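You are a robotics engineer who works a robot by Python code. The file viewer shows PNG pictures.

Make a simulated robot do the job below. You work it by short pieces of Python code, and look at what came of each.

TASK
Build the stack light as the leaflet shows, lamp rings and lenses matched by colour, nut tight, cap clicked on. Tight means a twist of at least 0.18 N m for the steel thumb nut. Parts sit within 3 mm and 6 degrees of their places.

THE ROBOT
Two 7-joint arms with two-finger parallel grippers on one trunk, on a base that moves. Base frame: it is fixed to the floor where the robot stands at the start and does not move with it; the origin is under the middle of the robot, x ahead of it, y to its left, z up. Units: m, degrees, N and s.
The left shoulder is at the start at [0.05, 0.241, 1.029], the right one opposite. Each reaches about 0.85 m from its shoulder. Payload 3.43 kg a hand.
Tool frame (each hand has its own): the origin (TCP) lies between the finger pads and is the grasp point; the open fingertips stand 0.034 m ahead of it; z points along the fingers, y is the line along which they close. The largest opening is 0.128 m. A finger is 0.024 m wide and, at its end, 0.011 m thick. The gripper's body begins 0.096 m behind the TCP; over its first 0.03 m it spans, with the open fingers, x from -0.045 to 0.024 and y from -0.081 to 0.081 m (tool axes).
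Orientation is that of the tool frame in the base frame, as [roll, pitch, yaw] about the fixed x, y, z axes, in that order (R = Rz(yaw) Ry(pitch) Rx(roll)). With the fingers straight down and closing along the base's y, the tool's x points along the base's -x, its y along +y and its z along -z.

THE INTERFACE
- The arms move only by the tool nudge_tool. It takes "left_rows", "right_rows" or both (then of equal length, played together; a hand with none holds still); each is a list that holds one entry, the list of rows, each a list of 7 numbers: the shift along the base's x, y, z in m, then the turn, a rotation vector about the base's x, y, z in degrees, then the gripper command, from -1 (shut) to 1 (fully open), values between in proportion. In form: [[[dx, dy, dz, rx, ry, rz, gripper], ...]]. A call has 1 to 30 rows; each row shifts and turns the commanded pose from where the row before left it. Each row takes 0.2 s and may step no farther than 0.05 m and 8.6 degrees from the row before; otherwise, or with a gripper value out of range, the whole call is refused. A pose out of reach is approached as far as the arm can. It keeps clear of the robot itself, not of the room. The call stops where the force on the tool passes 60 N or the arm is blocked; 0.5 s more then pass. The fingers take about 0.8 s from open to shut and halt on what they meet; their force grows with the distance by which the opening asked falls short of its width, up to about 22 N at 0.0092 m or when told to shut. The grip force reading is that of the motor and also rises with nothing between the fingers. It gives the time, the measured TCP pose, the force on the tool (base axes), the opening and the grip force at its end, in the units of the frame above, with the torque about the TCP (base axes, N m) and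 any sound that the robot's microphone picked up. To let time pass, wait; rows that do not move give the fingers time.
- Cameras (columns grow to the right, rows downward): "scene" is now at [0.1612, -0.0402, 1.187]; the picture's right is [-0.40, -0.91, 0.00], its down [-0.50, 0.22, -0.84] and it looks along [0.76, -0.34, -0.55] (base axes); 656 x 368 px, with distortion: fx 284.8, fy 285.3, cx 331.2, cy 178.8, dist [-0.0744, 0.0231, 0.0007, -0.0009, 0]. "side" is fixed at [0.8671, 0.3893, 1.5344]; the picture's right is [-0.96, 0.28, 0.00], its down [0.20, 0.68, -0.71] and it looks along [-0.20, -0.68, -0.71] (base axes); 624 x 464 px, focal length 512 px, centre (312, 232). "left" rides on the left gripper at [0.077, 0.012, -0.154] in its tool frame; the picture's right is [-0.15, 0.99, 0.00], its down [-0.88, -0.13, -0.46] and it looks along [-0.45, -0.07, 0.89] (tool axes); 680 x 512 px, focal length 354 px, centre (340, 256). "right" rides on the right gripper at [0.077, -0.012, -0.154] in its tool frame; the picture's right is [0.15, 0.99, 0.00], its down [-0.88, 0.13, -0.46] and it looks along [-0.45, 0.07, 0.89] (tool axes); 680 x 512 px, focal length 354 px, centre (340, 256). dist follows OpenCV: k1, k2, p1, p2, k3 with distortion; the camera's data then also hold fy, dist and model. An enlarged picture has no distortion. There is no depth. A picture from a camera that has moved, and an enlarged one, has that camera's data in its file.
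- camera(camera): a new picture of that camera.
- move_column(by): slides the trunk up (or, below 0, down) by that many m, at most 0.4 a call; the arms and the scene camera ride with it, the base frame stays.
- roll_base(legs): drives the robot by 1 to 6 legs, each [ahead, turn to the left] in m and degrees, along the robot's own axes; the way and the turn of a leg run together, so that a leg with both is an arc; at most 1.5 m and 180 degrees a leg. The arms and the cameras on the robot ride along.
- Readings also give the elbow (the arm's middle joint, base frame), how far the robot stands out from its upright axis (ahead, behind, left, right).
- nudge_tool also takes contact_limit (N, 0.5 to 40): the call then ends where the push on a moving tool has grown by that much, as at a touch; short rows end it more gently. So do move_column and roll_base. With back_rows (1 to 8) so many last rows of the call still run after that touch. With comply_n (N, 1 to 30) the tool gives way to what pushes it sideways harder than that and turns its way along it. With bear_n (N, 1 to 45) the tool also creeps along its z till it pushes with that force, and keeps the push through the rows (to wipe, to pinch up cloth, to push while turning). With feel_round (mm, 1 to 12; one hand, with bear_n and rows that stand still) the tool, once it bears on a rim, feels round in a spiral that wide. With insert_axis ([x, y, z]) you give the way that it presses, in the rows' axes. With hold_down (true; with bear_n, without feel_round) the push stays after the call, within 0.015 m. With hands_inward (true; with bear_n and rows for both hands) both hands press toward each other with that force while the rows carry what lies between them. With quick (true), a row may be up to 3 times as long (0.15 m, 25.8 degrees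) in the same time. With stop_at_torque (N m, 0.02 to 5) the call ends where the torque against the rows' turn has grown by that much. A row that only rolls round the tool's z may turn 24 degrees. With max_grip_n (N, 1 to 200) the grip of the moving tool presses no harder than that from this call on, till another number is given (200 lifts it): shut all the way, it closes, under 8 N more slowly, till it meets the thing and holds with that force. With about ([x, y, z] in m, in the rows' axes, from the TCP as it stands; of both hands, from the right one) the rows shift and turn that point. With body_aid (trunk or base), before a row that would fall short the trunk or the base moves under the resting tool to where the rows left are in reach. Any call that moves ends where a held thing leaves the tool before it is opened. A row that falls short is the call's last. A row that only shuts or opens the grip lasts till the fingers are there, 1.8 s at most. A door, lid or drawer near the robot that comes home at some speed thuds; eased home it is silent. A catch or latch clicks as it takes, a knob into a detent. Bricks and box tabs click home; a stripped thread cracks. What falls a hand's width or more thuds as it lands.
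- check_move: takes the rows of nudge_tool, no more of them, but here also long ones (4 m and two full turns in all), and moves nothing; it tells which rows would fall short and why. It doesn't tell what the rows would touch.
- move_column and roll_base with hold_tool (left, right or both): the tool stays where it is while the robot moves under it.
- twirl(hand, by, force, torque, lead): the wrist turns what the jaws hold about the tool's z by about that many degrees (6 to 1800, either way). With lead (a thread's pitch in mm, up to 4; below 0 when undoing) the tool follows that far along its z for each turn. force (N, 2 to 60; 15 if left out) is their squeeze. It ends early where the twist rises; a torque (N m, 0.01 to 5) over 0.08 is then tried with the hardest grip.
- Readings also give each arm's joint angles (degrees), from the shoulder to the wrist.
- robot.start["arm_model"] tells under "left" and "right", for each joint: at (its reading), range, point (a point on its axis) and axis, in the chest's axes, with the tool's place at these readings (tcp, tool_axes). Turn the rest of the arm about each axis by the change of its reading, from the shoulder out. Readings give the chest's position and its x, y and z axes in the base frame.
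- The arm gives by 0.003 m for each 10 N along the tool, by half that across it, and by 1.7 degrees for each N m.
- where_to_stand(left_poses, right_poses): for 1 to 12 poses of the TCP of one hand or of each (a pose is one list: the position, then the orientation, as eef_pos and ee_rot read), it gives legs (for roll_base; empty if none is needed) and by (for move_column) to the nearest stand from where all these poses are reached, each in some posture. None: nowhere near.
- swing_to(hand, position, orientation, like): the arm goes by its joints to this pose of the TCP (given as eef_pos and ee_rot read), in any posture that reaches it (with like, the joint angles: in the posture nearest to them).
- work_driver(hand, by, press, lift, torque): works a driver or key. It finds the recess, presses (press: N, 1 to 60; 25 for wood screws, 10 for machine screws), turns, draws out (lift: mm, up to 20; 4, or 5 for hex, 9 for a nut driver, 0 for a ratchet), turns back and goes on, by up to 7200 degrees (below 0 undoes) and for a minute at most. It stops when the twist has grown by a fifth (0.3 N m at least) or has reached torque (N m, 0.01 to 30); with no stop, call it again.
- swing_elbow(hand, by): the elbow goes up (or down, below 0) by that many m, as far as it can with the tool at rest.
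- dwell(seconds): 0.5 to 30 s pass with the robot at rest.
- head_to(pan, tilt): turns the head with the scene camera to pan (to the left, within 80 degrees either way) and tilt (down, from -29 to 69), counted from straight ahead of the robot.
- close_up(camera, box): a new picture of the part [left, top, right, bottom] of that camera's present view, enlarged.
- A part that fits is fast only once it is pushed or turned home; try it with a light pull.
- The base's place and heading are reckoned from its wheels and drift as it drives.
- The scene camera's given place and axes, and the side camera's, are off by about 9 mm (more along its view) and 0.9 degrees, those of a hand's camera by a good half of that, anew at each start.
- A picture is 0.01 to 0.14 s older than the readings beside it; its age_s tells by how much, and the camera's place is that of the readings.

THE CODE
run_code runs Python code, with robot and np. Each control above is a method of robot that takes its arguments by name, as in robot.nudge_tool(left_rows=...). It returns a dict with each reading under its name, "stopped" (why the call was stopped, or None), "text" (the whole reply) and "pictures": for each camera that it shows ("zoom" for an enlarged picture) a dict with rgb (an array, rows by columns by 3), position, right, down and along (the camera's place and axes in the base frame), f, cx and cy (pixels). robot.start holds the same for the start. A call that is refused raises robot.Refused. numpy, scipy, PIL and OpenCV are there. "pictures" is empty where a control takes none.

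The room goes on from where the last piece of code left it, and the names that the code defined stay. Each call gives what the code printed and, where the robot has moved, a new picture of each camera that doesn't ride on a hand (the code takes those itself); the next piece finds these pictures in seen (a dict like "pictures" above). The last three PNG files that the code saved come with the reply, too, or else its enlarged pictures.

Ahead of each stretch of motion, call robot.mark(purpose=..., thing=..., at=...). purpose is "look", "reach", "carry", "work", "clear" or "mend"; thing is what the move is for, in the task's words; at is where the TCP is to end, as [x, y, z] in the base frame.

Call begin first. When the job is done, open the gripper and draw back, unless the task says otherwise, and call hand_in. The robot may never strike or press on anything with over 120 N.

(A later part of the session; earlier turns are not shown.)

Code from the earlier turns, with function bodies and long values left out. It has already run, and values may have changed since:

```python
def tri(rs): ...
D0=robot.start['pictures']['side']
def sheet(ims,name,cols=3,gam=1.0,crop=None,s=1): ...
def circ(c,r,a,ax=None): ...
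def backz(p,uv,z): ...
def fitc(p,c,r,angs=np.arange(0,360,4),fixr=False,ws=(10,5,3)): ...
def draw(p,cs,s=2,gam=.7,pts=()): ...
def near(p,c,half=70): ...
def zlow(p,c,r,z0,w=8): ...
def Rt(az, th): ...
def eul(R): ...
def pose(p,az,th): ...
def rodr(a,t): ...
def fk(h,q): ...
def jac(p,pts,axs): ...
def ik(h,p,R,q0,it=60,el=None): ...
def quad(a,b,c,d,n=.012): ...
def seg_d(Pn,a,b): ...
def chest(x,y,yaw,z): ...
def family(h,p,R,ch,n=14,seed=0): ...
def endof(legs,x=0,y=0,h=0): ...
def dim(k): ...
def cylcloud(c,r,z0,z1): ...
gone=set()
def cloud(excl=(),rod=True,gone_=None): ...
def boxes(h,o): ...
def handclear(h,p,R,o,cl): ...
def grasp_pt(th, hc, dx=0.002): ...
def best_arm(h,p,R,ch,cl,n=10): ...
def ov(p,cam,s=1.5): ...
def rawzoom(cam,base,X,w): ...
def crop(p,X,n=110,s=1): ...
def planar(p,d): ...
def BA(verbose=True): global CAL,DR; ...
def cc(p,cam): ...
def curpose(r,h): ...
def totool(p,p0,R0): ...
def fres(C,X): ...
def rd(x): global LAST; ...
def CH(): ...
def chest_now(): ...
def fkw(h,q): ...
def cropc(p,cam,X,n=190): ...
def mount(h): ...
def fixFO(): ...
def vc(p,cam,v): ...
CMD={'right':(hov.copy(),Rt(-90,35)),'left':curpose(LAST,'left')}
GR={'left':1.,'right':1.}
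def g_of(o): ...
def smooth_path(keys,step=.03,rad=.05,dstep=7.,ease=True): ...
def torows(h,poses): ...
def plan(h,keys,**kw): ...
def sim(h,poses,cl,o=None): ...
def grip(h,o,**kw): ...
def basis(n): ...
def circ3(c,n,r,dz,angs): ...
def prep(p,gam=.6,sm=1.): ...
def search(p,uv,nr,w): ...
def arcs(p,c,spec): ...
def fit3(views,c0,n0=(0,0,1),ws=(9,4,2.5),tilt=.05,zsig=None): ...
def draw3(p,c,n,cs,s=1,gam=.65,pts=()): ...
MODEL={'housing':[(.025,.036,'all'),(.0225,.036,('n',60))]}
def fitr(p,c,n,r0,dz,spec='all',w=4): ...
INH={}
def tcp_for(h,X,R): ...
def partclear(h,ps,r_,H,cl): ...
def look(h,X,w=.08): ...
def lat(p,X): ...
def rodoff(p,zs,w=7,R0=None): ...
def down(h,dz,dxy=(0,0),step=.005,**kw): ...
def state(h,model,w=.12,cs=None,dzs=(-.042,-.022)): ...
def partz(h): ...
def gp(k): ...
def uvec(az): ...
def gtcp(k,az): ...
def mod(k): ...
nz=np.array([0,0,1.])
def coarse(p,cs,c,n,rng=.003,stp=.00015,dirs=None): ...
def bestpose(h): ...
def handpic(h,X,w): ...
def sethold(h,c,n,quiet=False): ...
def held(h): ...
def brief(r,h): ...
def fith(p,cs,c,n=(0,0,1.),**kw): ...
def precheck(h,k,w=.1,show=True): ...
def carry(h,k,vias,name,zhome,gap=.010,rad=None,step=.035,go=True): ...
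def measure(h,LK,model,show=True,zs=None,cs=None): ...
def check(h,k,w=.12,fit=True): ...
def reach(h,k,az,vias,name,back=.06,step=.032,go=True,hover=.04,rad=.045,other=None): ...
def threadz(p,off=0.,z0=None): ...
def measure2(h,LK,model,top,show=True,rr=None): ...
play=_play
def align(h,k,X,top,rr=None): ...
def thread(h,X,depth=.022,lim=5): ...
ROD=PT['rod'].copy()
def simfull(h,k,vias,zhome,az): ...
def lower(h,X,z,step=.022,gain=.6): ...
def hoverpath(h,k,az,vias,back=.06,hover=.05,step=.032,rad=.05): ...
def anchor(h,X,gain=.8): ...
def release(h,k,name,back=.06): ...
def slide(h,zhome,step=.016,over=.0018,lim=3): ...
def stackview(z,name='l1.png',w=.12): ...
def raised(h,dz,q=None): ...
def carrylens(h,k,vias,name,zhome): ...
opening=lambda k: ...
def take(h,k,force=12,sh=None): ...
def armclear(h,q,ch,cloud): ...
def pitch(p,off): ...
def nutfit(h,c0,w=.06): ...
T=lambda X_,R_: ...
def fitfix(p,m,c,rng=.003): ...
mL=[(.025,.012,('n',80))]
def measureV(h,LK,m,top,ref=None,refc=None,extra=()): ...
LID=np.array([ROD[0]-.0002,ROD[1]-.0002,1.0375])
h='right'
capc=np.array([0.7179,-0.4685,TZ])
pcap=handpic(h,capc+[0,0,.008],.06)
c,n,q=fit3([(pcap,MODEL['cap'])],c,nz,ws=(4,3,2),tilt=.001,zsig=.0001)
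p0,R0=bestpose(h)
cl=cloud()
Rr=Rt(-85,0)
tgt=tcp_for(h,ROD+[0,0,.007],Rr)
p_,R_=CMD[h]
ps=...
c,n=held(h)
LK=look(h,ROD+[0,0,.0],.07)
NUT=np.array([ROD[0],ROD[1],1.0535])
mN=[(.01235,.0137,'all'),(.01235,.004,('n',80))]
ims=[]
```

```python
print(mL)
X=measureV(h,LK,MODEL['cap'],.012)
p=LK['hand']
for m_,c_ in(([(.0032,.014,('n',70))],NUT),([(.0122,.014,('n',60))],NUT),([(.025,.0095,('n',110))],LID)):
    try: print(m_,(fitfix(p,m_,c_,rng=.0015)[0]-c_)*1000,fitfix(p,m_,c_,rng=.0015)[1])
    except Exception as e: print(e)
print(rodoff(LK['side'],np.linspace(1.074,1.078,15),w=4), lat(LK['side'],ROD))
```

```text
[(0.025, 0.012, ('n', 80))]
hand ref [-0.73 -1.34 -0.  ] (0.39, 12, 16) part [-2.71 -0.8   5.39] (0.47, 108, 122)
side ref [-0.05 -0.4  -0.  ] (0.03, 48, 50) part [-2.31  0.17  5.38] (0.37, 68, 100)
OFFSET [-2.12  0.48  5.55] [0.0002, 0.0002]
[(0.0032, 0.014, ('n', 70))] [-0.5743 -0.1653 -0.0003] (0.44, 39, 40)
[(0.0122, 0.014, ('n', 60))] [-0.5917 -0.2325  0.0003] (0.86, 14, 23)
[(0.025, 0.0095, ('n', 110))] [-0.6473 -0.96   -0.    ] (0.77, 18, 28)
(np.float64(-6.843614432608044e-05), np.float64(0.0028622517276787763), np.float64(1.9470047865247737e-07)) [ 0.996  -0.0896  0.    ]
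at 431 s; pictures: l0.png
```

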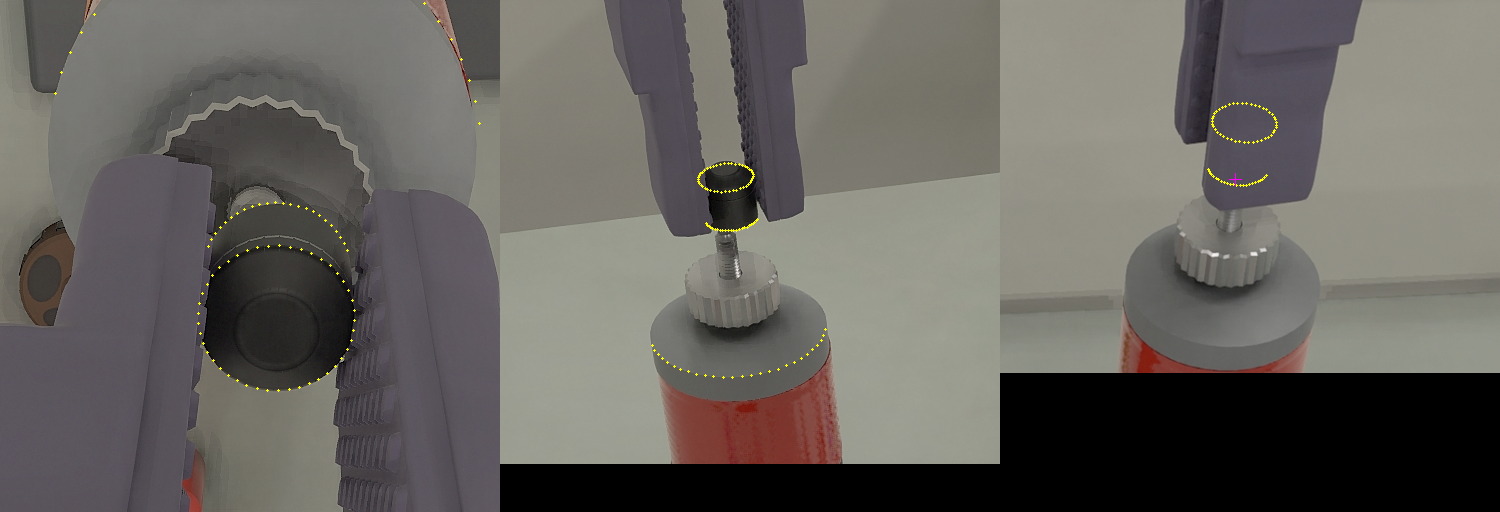

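```python
r=down(h,.004,dxy=(-.0001,-.0001),step=.0014,contact_limit=3)
c,n=held(h);print((c-ROD)*1000,n)
LK=look(h,ROD+[0,0,-.003],.07)
def capoff(LK):
    c,n=held(h);p=LK['hand']
    ch,q=fitfix(p,MODEL['cap'],c);cn,q2=fitfix(p,[(.0122,.014,('n',60))],NUT,rng=.0015);cl_,q3=fitfix(p,[(.025,.0095,('n',110))],LID,rng=.002)
    cs,q4=fitfix(LK['side'],MODEL['cap'],c)
    print('hand cap',(ch-ROD)*1000,q,'nut',(cn-NUT)*1000,q2,'lid',(cl_-LID)*1000,q3,'side cap',(cs-ROD)*1000,q4)
    p2=dict(p);p2['rgb']=draw3(p,ch,nz,MODEL['cap'],pts=[ROD])
    sheet([draw3(p2,cn,nz,[(.0122,.014,('n',60))],gam=1),draw3(LK['side'],cs,nz,MODEL['cap'],pts=[ROD]),draw3(LK['scene'],ch,nz,MODEL['cap'],pts=[ROD])],'l0.png',3,crop=(90,0,590,512))
capoff(LK)
```

```text
right t 431.9 p [ 0.792  -0.3701  1.1183] err [-2.7 -0.1 -1.6] [-0.1 -0.2 -0.2] F [-0.6, 0.3, -0.6] open 0.0143 gf 16.3 q [106  26 -89  88 -76  98 149] el [ 0.65 -0.63  1.31] 
[-2.6539 -0.2095  1.3837] [-0.0036  0.0014  1.    ]
hand cap [-2.7089 -0.3026  1.3893] (0.46, 109, 125) nut [-1.052   1.1129  0.0004] (0.52, 15, 22) lid [-1.0978  1.4658  0.0069] (0.25, 39, 39) side cap [-2.2483 -3.6066  1.3846] (0.75, 71, 102)
at 432 s; pictures: scene, side, l0.png
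```

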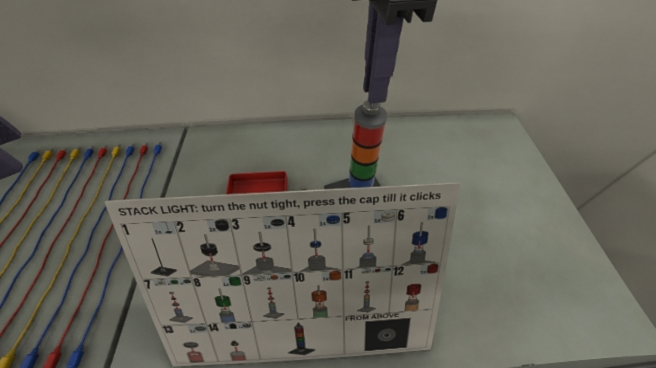

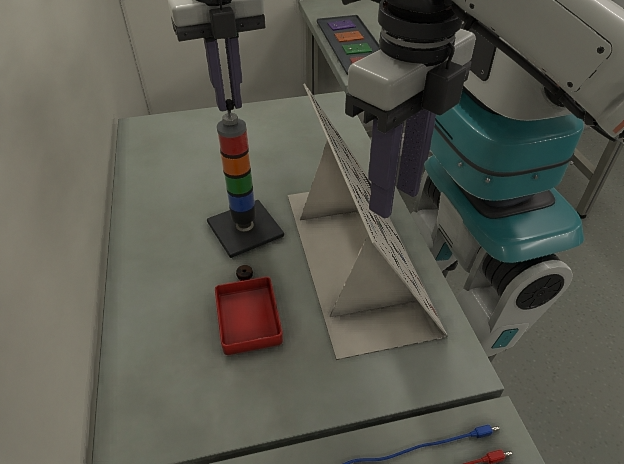

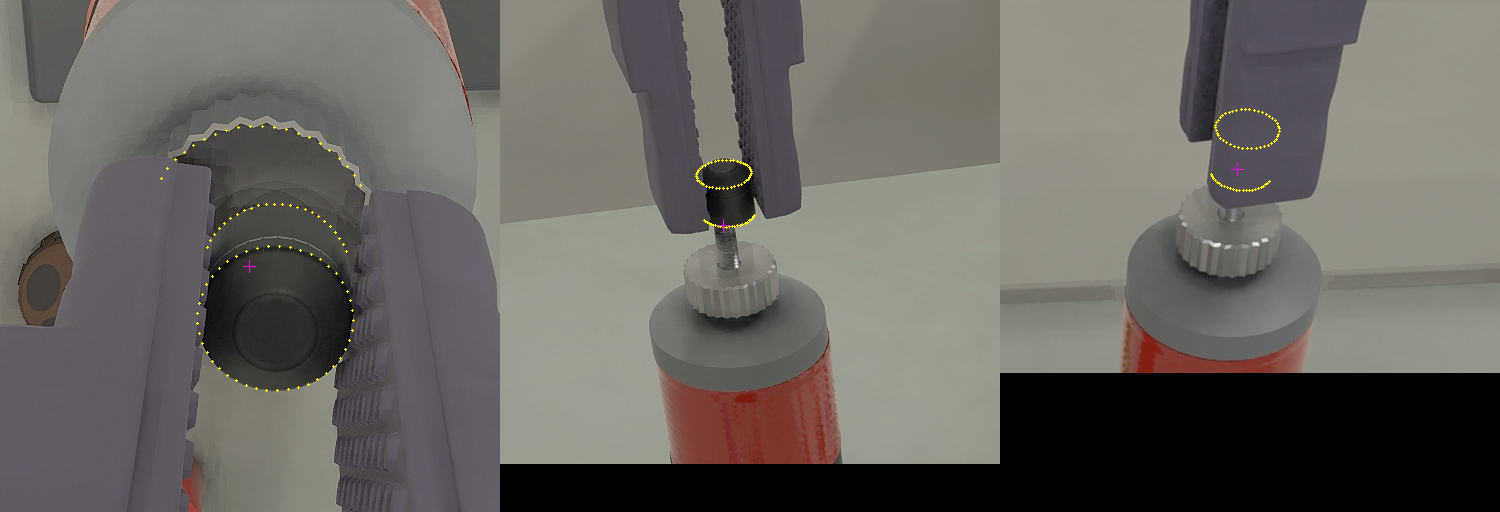

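```python
r=down(h,.0005,dxy=(.0017,.0014),step=.00025)
def capoff(LK):
    c,n=held(h);p=LK['hand']
    ch,q=fitfix(p,MODEL['cap'],c);cn,q2=fitfix(p,[(.0122,.014,('n',60))],NUT,rng=.002);cl_,q3=fitfix(p,[(.025,.0095,('n',110))],LID,rng=.002)
    cs,q4=fitfix(LK['side'],MODEL['cap'],c,rng=.004)
    print('hand cap',(ch-ROD)*1000,q,'nut',(cn-NUT)*1000,q2,'lid',(cl_-LID)*1000,q3,'side cap',(cs-ROD)*1000,q4)
    sh=-(.5*(cn-NUT)+.5*(cl_-LID))
    d1=NUT+[0,0,.014]-p['position'];d2=cs+[0,0,.008]-LK['side']['position']
    X,e=tri([(ch+sh,d1/np.linalg.norm(d1)*[-1,-1,-1]),(cs,d2/np.linalg.norm(d2))]);print('OFF',(X-ROD)*1000,e)
    p2=dict(p);p2['rgb']=draw3(p,ch,nz,MODEL['cap'],pts=[ROD])
    sheet([draw3(p2,cn,nz,[(.0122,.014,('n',60))],gam=1),draw3(LK['side'],cs,nz,MODEL['cap'],pts=[ROD]),draw3(LK['scene'],X,nz,MODEL['cap'],pts=[ROD])],'l0.png',3,crop=(90,0,590,512))
LK=look(h,ROD+[0,0,-.003],.07);capoff(LK)
```

```text
right t 432.5 p [ 0.7967 -0.3698  1.1184] err [ 0.3 -1.2 -1. ] [-0.1 -0.1 -0.2] F [-0.1, -0.5, 0.3] open 0.0143 gf 16.5 q [106  26 -89  88 -76  98 149] el [ 0.65 -0.63  1.3 ] 
hand cap [1.6904 0.8161 2.2002] (0.51, 104, 122) nut [0.7091 1.3602 0.    ] (0.57, 14, 22) lid [ 0.6546  0.1074 -0.0008] (0.87, 17, 28) side cap [0.9173 1.4044 2.196 ] (0.62, 73, 101)
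OFF [0.8863 0.314  1.5523] [0.0001, 0.0001]
at 433 s; pictures: scene, side, l0.png
```

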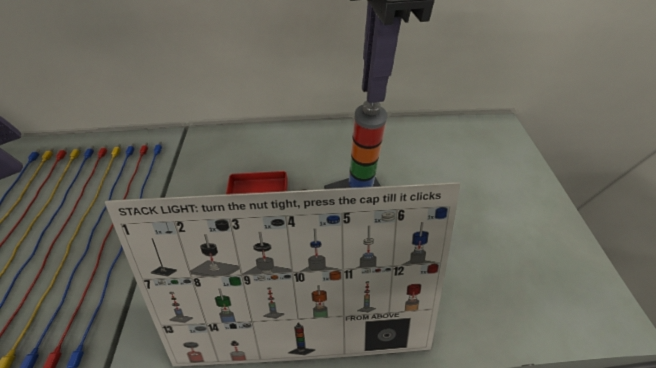

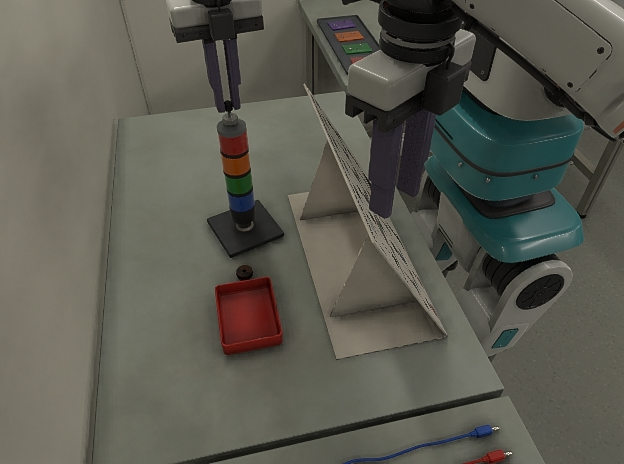

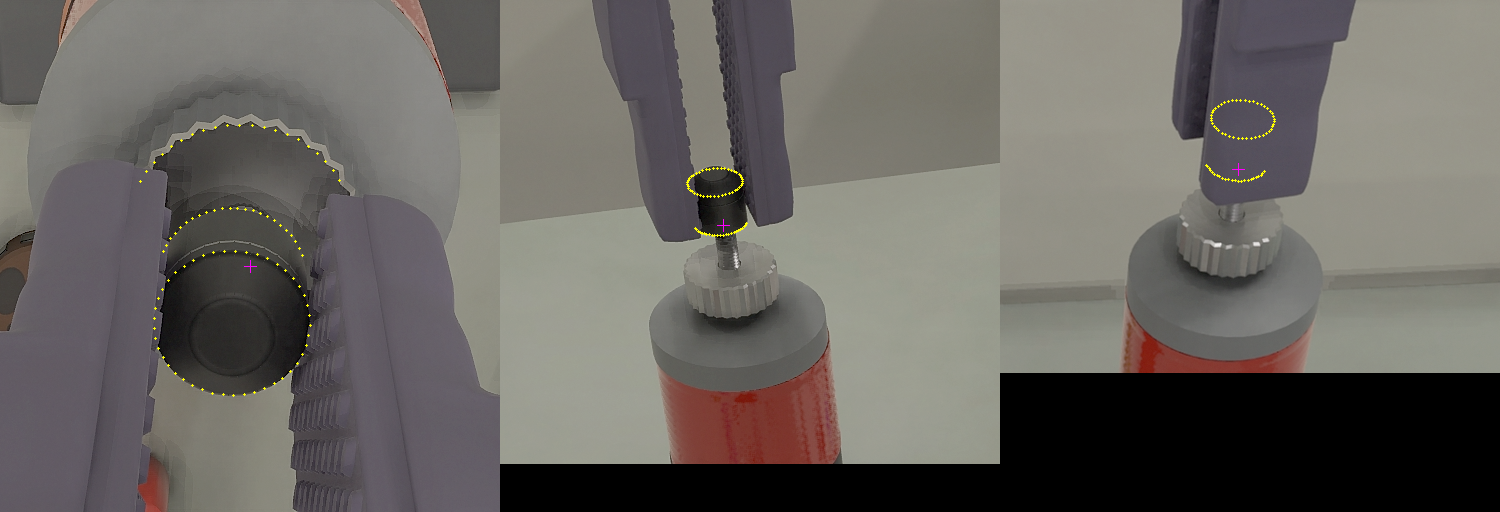

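```python
p_,R_=CMD[h]
ps=[(p_+[-.0011,-.0006,-.001*i],R_,-1.) for i in range(1,14)]
r=play({h:ps},contact_limit=4)
print(r['right_force'],r['right_moment'],r.get('sound'),[k for k in r if 'sound' in k or 'hear' in k])
LK=look(h,ROD+[0,0,-.003],.07);capoff(LK)
```

```text
right t 435.3 p [ 0.7937 -0.3714  1.1096] err [-1.6 -2.2  0. ] [-0.1 -0.2 -0.2] F [0.6, 0.6, 0.3] open 0.0142 gf 16.7 q [105  26 -89  88 -77  98 149] el [ 0.65 -0.63  1.3 ] STOP stopped in row 11 (right hand): the force on the tool changed by as much as was asked; the
[0.6, 0.6, 0.3] [-0.04, -0.02, 0.0] None []
hand cap [ 0.0774 -0.0982 -7.3174] (0.42, 100, 125) nut [-0.0929  0.5858  0.0002] (0.53, 13, 18) lid [-0.248   0.8622  0.0071] (0.5, 26, 38) side cap [-0.0569 -1.5591 -7.3169] (0.52, 61, 96)
OFF [ 0.1373 -0.9464 -6.9621] [0.0001, 0.0001]
at 435 s; pictures: scene, side, l0.png
```

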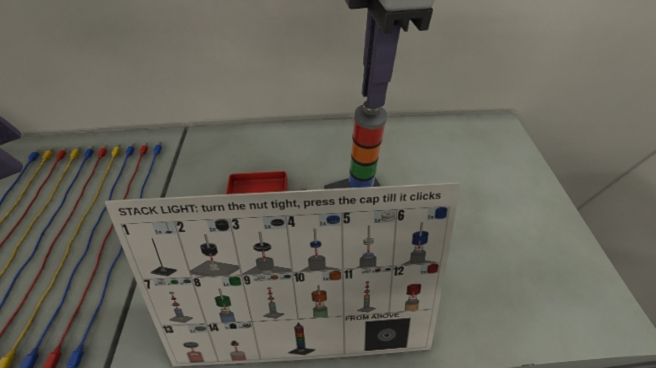

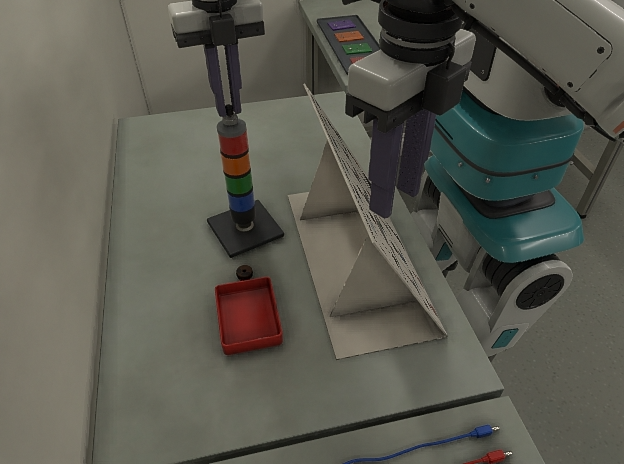

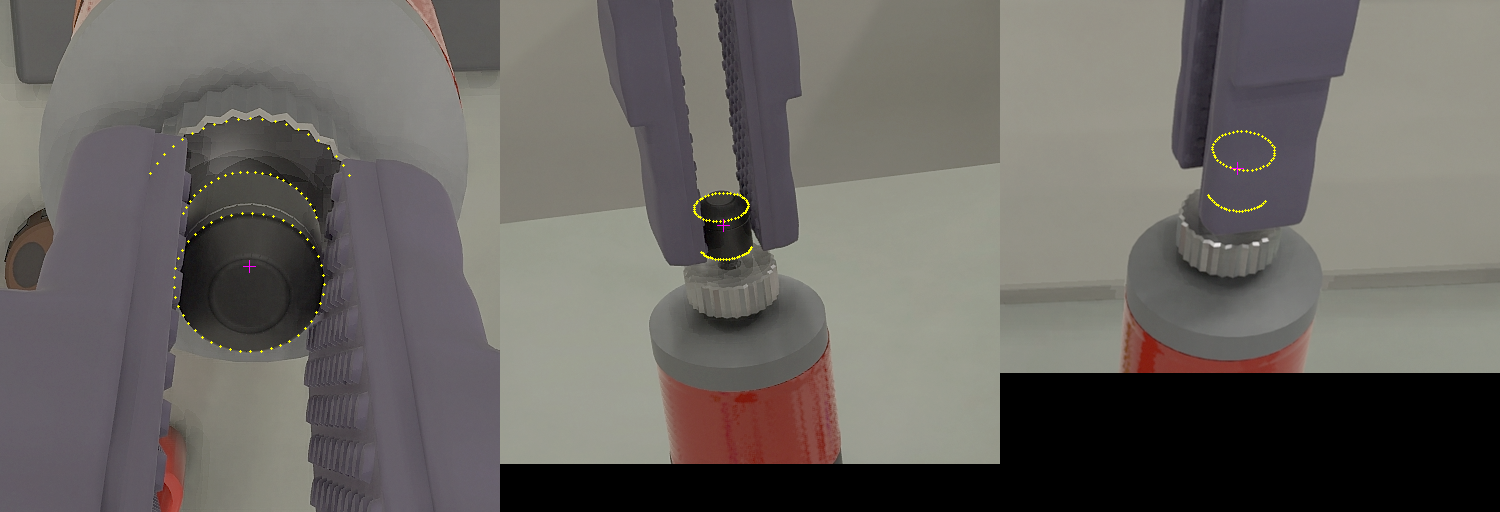

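```python
robot.mark(purpose='work',thing='cap',at=[0.7948,-0.3703,1.1075])
r=rd(robot.nudge_tool(right_rows=[[[0,0,0,0,0,0,-1]]*10],bear_n=16,max_grip_n=200))
print(r['text'])
p,R=curpose(r,h);CMD[h]=(p,CMD[h][1])
LK=look(h,ROD+[0,0,-.003],.07);capoff(LK)
```

```text
t: 437.6
left_eef_pos: [0.6595, 0.0008, 1.1908]
left_ee_rot: [-179.8, -0.2, -60.1]
left_force: [-0.3, 0.1, 0.1]
left_mean force: [-0.19, -0.1, 0.14]
left_moment: [0.01, 0.0, 0.02]
left_opening: 0.0388
left_gripper_force: 0.0
left_joint angles: [120.9, 60.1, -86.6, 115.0, -62.0, 109.9, -0.5]
left_elbow: [0.5072, 0.2292, 1.3153]
right_eef_pos: [0.7929, -0.3698, 1.1017]
right_ee_rot: [-179.4, 0.0, -85.3]
right_force: [-0.4, 0.8, 14.6]
right_mean force: [-0.25, 0.42, 11.11]
right_moment: [-0.02, 0.16, -0.06]
right_opening: 0.0144
right_gripper_force: 16.6
right_joint angles: [104.4, 26.8, -89.7, 89.2, -77.5, 96.5, 149.2]
right_elbow: [0.6458, -0.6291, 1.2952]
right joints allow a turn about the tool's z of: [20.0, -320.0]
trunk travel left (down, up): [-0.397, 0.004]
robot x, y, heading: [0.3146, -0.2722, 0.9]
stands out: [0.545, 0.28, 0.563, 0.422]
chest position: [0.3131, -0.2714, 1.226]
chest axes: [[0.9999, 0.0136, 0.0011], [-0.0136, 0.9999, -0.0003], [-0.0011, 0.0003, 1.0]]
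head pan, tilt: [-8.0, 53.9]
heard: snap
hand cap [ -2.5478   3.0344 -15.2155] (0.48, 62, 82) nut [-2.1575  0.6133  0.0002] (0.19, 13, 16) lid [-1.9338  0.8486  0.0039] (0.42, 23, 29) side cap [ -1.6382   0.0303 -15.2167] (0.61, 68, 91)
OFF [ -0.9447   1.9097 -14.1076] [0.0005, 0.0005]
at 438 s; pictures: scene, side, l0.png
```

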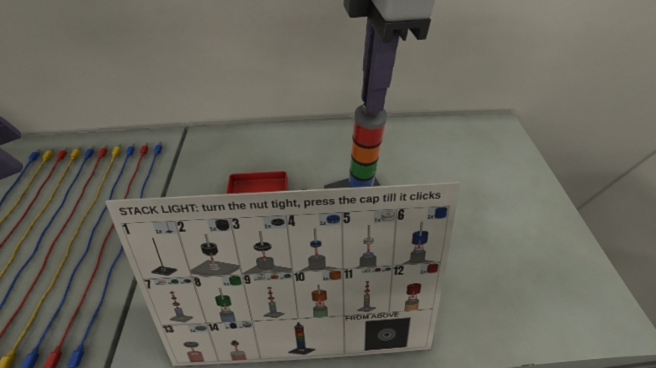

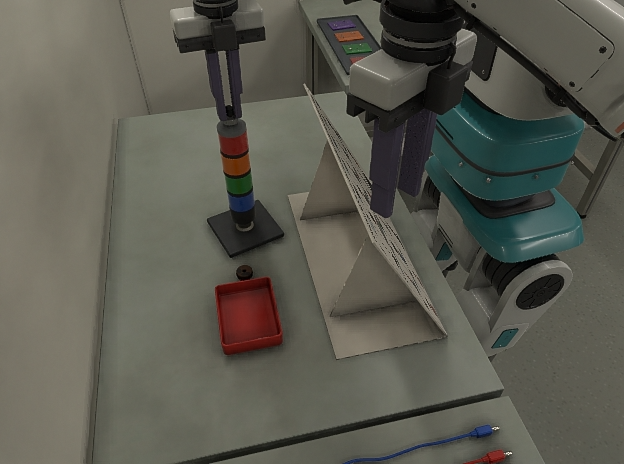

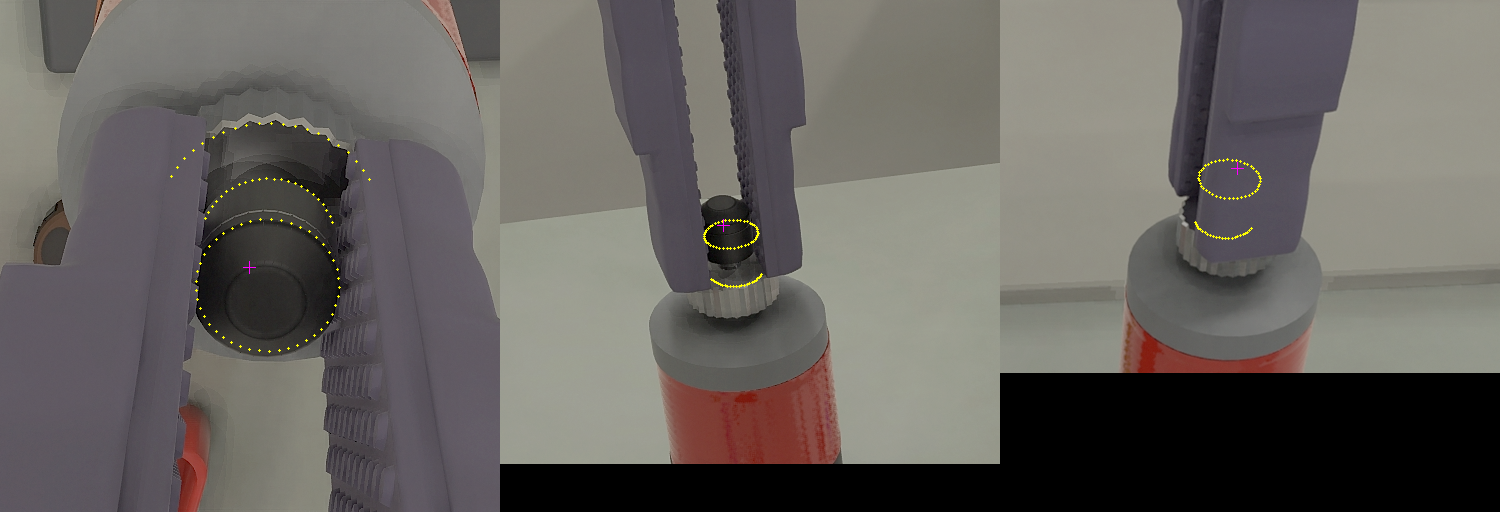

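```python
s0=cc(rawzoom('side',D0,ROD+[0,0,-.003],.05),'side')
rows=[[0,0,.001,0,0,0,-1]]*7+[[0,0,0,0,0,0,-1]]*2
r=rd(robot.nudge_tool(right_rows=[rows],max_grip_n=3))
print({k:v for k,v in r.items() if k.startswith('right') or k in('stopped','heard')})
p,R=curpose(r,h);CMD[h]=(p,CMD[h][1])
s1=cc(rawzoom('side',D0,ROD+[0,0,-.003],.05),'side')
CAPH=np.array([ROD[0],ROD[1],1.071])
sheet([draw3(s,CAPH,nz,MODEL['cap']) for s in(s0,s1)],'l0.png',2,crop=(200,130,430,350),s=3)
```

```text
{'stopped': None, 'right_eef_pos': [0.793, -0.3698, 1.1017], 'right_ee_rot': [-179.8, -0.1, -85.3], 'right_force': [0.9, 1.7, 1.4], 'right_mean force': [0.14, 1.99, 2.23], 'right_moment': [0.05, -0.02, -0.01], 'right_opening': 0.0147, 'right_gripper_force': 2.7, 'right_joint angles': [104.5, 26.6, -89.7, 89.0, -77.3, 96.8, 149.2], 'right_elbow': [0.6471, -0.6284, 1.296], "right joints allow a turn about the tool's z of": [20.0, -320.0]}
at 439 s; pictures: scene, side, l0.png
```

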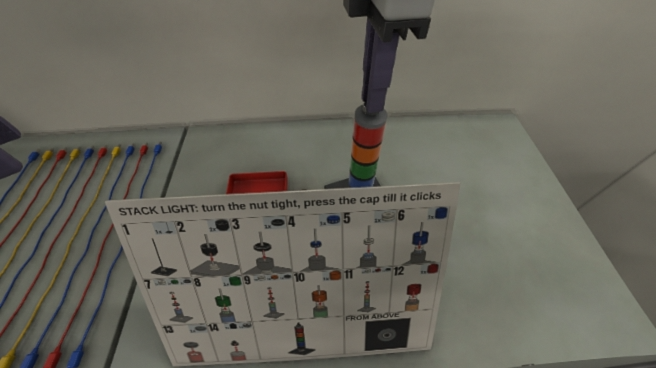

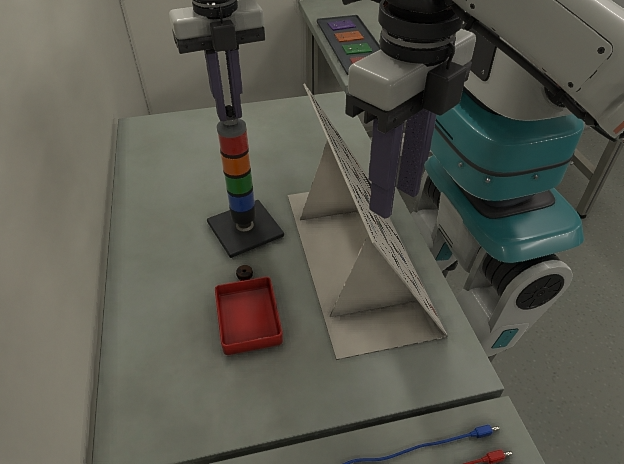

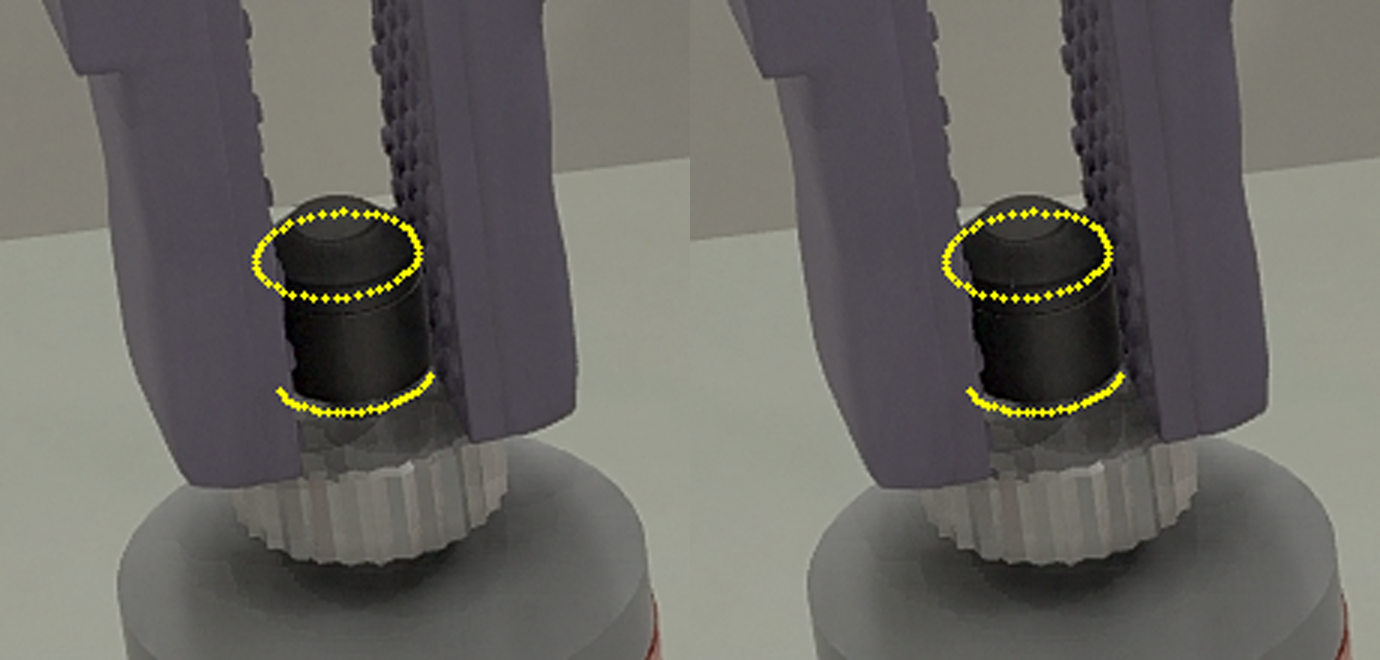

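```python
rows=[[0,0,.001,0,0,0,-1]]*5+[[0,0,0,0,0,0,-1]]*2
r=rd(robot.nudge_tool(right_rows=[rows],max_grip_n=3))
print({k:v for k,v in r.items() if k.startswith('right') or k in('stopped','heard')})
p,R=curpose(r,h);CMD[h]=(p,CMD[h][1])
s2=cc(rawzoom('side',D0,ROD+[0,0,-.003],.05),'side')
sheet([draw3(s,CAPH,nz,MODEL['cap']) for s in(s1,s2)],'l0.png',2,crop=(200,130,430,350),s=3)
```

```text
{'stopped': None, 'right_eef_pos': [0.7945, -0.3715, 1.1046], 'right_ee_rot': [-179.9, -0.2, -85.3], 'right_force': [-0.8, -0.1, -3.4], 'right_mean force': [-0.36, 0.23, -3.93], 'right_moment': [0.02, 0.05, -0.02], 'right_opening': 0.0148, 'right_gripper_force': 3.0, 'right_joint angles': [104.8, 26.5, -89.6, 88.6, -77.0, 97.3, 149.1], 'right_elbow': [0.6448, -0.6285, 1.3005], "right joints allow a turn about the tool's z of": [20.0, -320.0]}
at 441 s; pictures: scene, side, l0.png
```

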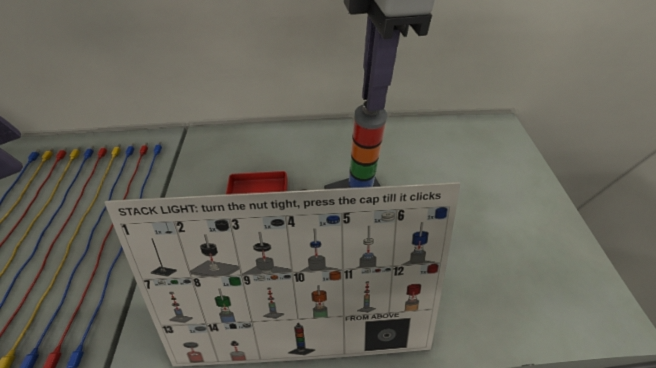

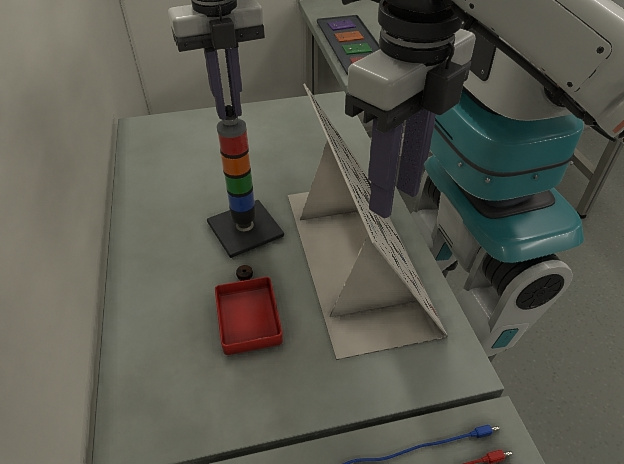

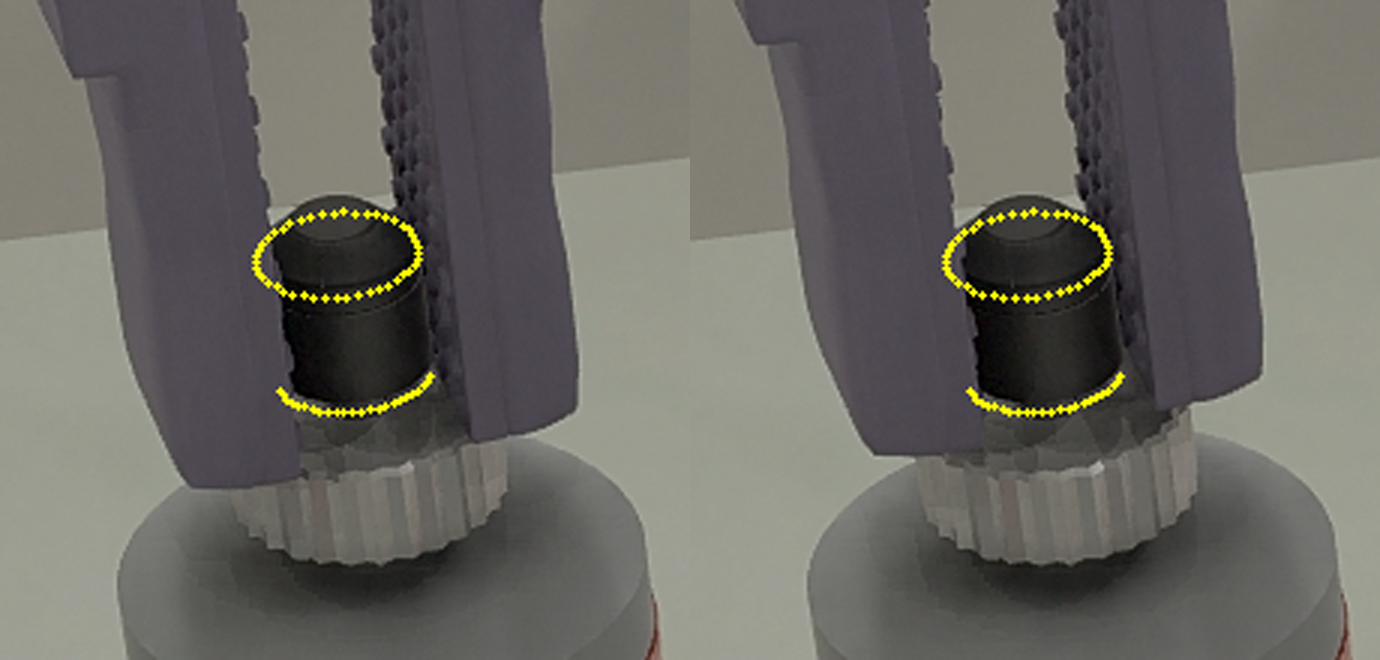

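```python
z1=robot.close_up(camera='scene',box=[250,306,360,368])['pictures']['zoom']['rgb']
z2=robot.close_up(camera='scene',box=[185,306,295,368])['pictures']['zoom']['rgb']
sheet([z1[80:330,200:400],z2[80:330,220:420]],'l0.png',2,.6,s=3.5)
import os,glob
print(sorted(glob.glob('*.png'))[:80])
```

```text
['l0.png', 'l1.png', 'l2.png', 'leaf.png']
at 441 s; pictures: l0.png
```

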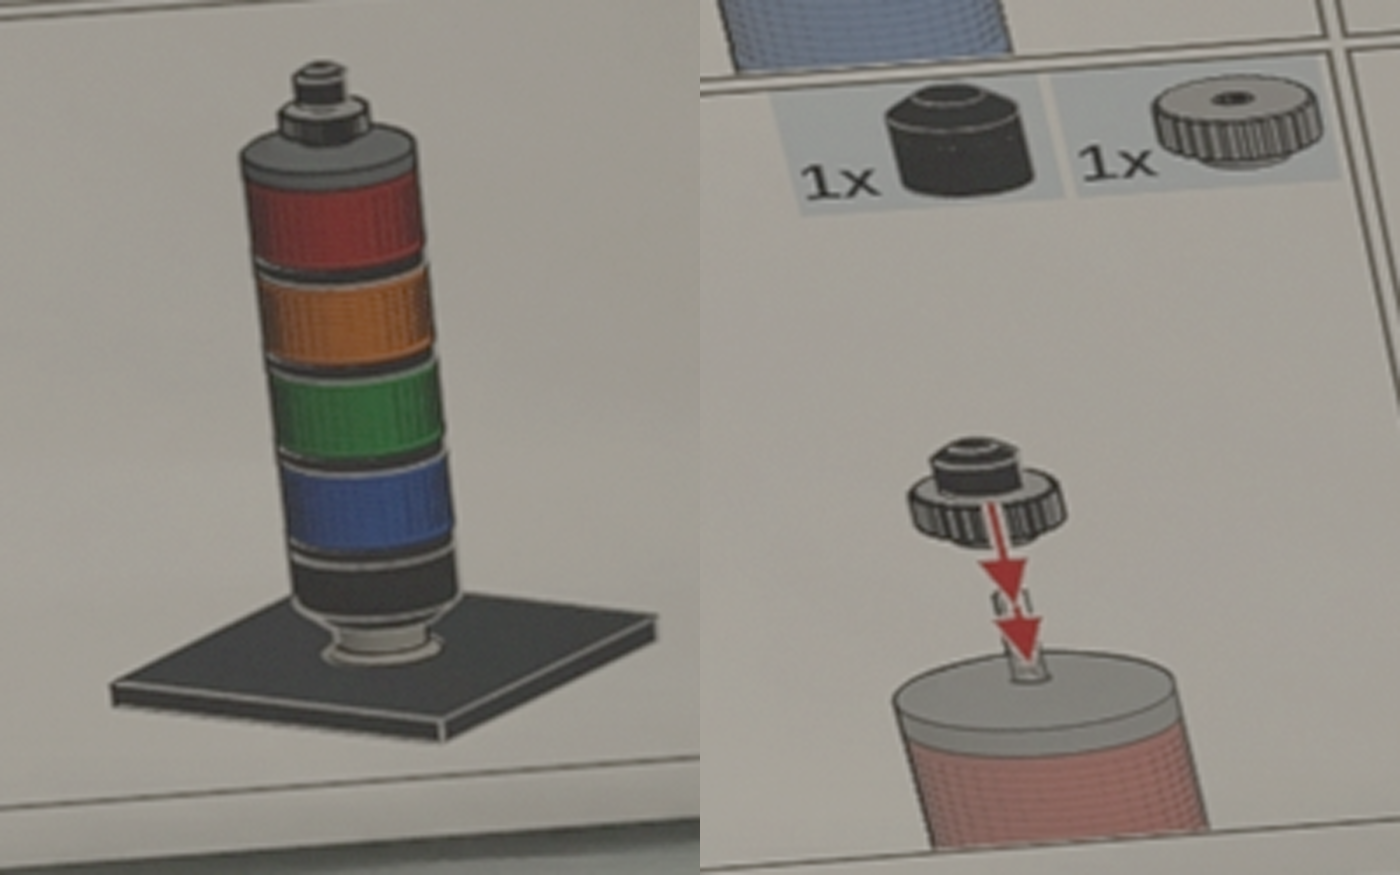

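```python
p_,R_=CMD[h];GR[h]=-1.
end=np.array([.73,-.58,1.17])
robot.mark(purpose='clear',thing='cap',at=list(map(float,end)))
r=play({h:[(p_,R_,g_of(.04))]},max_grip_n=200)
if r['right_opening']>.03:
    ps=plan(h,[(p_+[0,0,.06],None,None),(end,Rt(-70,0),g_of(.06))],step=.035,rad=.025)
    sim(h,ps,cloud(),o=.04)
    r=play({h:ps})
print(r.get('heard'),r['stopped'])
a,b=stackview(1.065,'l0.png',.07)
a2,b2=stackview(.945,'l1.png',.42)
sheet([draw3(a,CAPH+[0,0,.0008],nz,MODEL['cap']),draw3(b,CAPH+[0,0,.0008],nz,MODEL['cap'])],'l2.png',2,crop=(200,50,460,330),s=2.5)
```

```text
right t 441.9 p [ 0.7942 -0.3723  1.1051] err [-0.3 -0.8  0.5] [-0.2 -0.1 -0.3] F [0.07, 0.06, -1.67] open 0.0397 gf 0.1 q [105  26 -90  88 -77  97 149] el [ 0.64 -0.63  1.3 ] 
sim right 10 rows; hand 0.022 @ 0 arm 0.162 @ 0 ikerr 0.0 q [111.  60. -83. 103. -73. 112. 117.] min [106.  25. -89.  85. -76.  99. 117.] max [111.  60. -83. 103. -72. 112. 148.]
right t 444.4 p [ 0.7306 -0.5803  1.172 ] err [ 0.6 -0.3  2. ] [ 0.2 -0.2 -0.1] F [0.0, -0.1, 0.2] open 0.0594 gf 0.0 q [116  61 -89 103 -72 110 116] el [ 0.52 -0.77  1.3 ] 
None None
at 444 s; pictures: scene, side, l0.png, l1.png, l2.png
```

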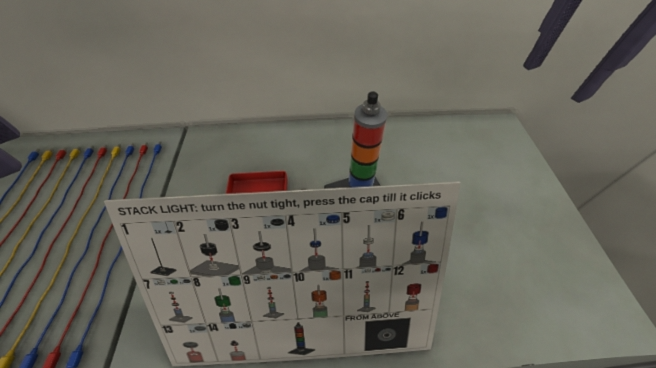

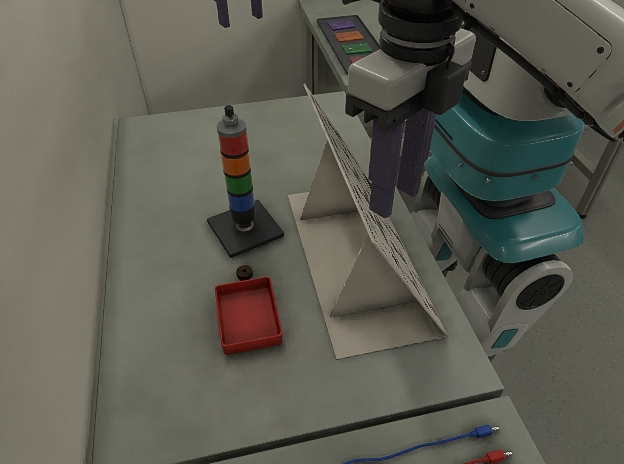

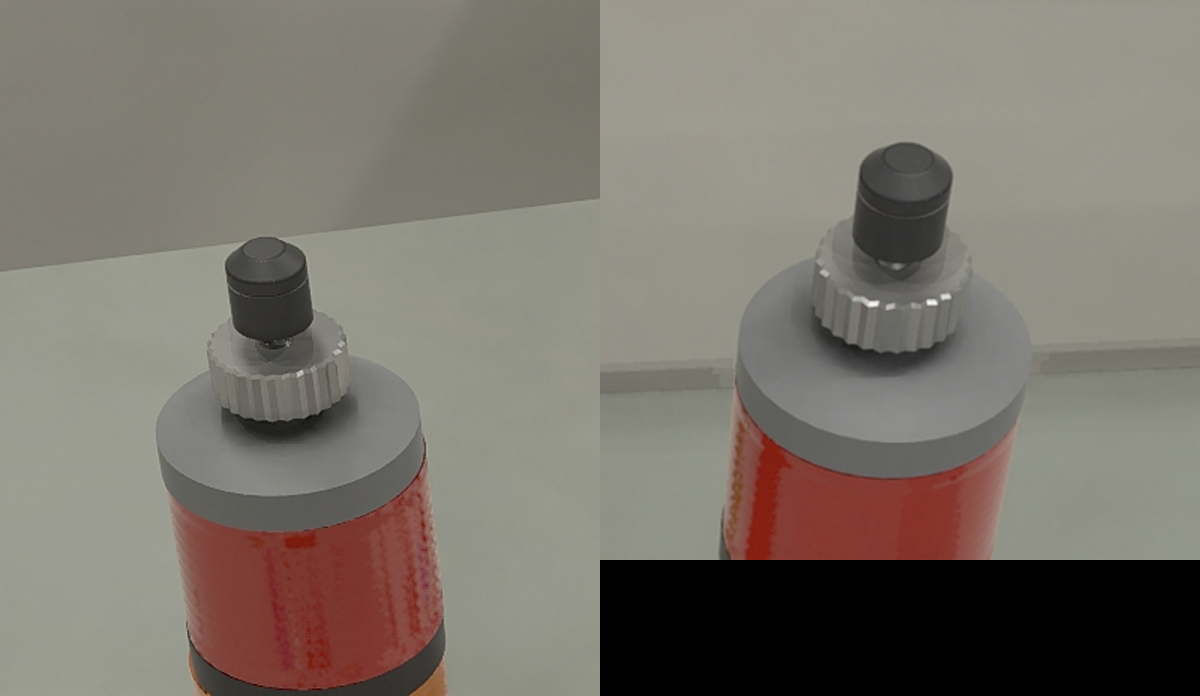

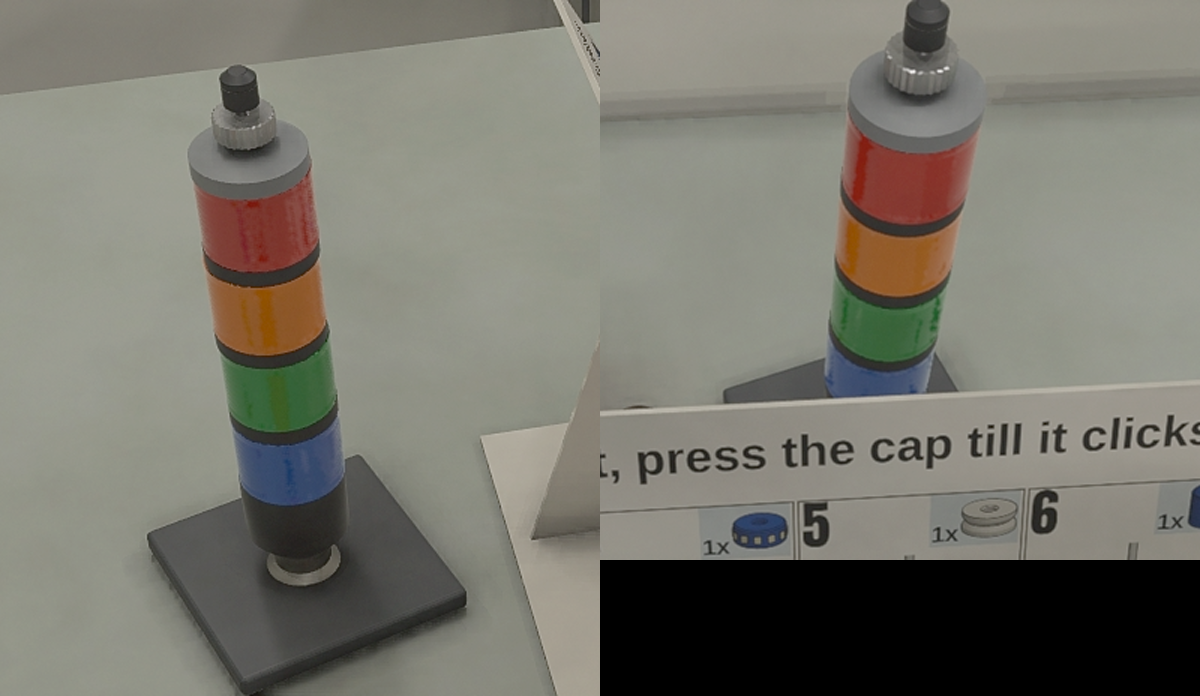

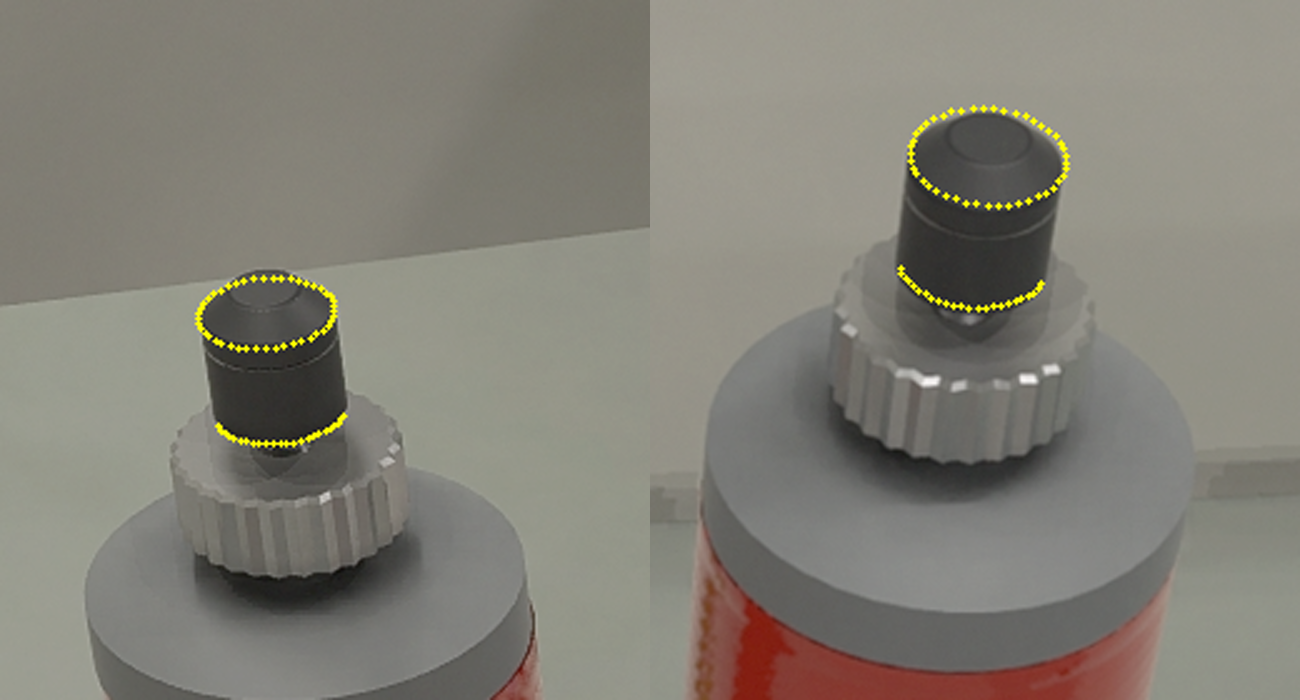

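Request:
hand_in()

```text
Handed in.
```

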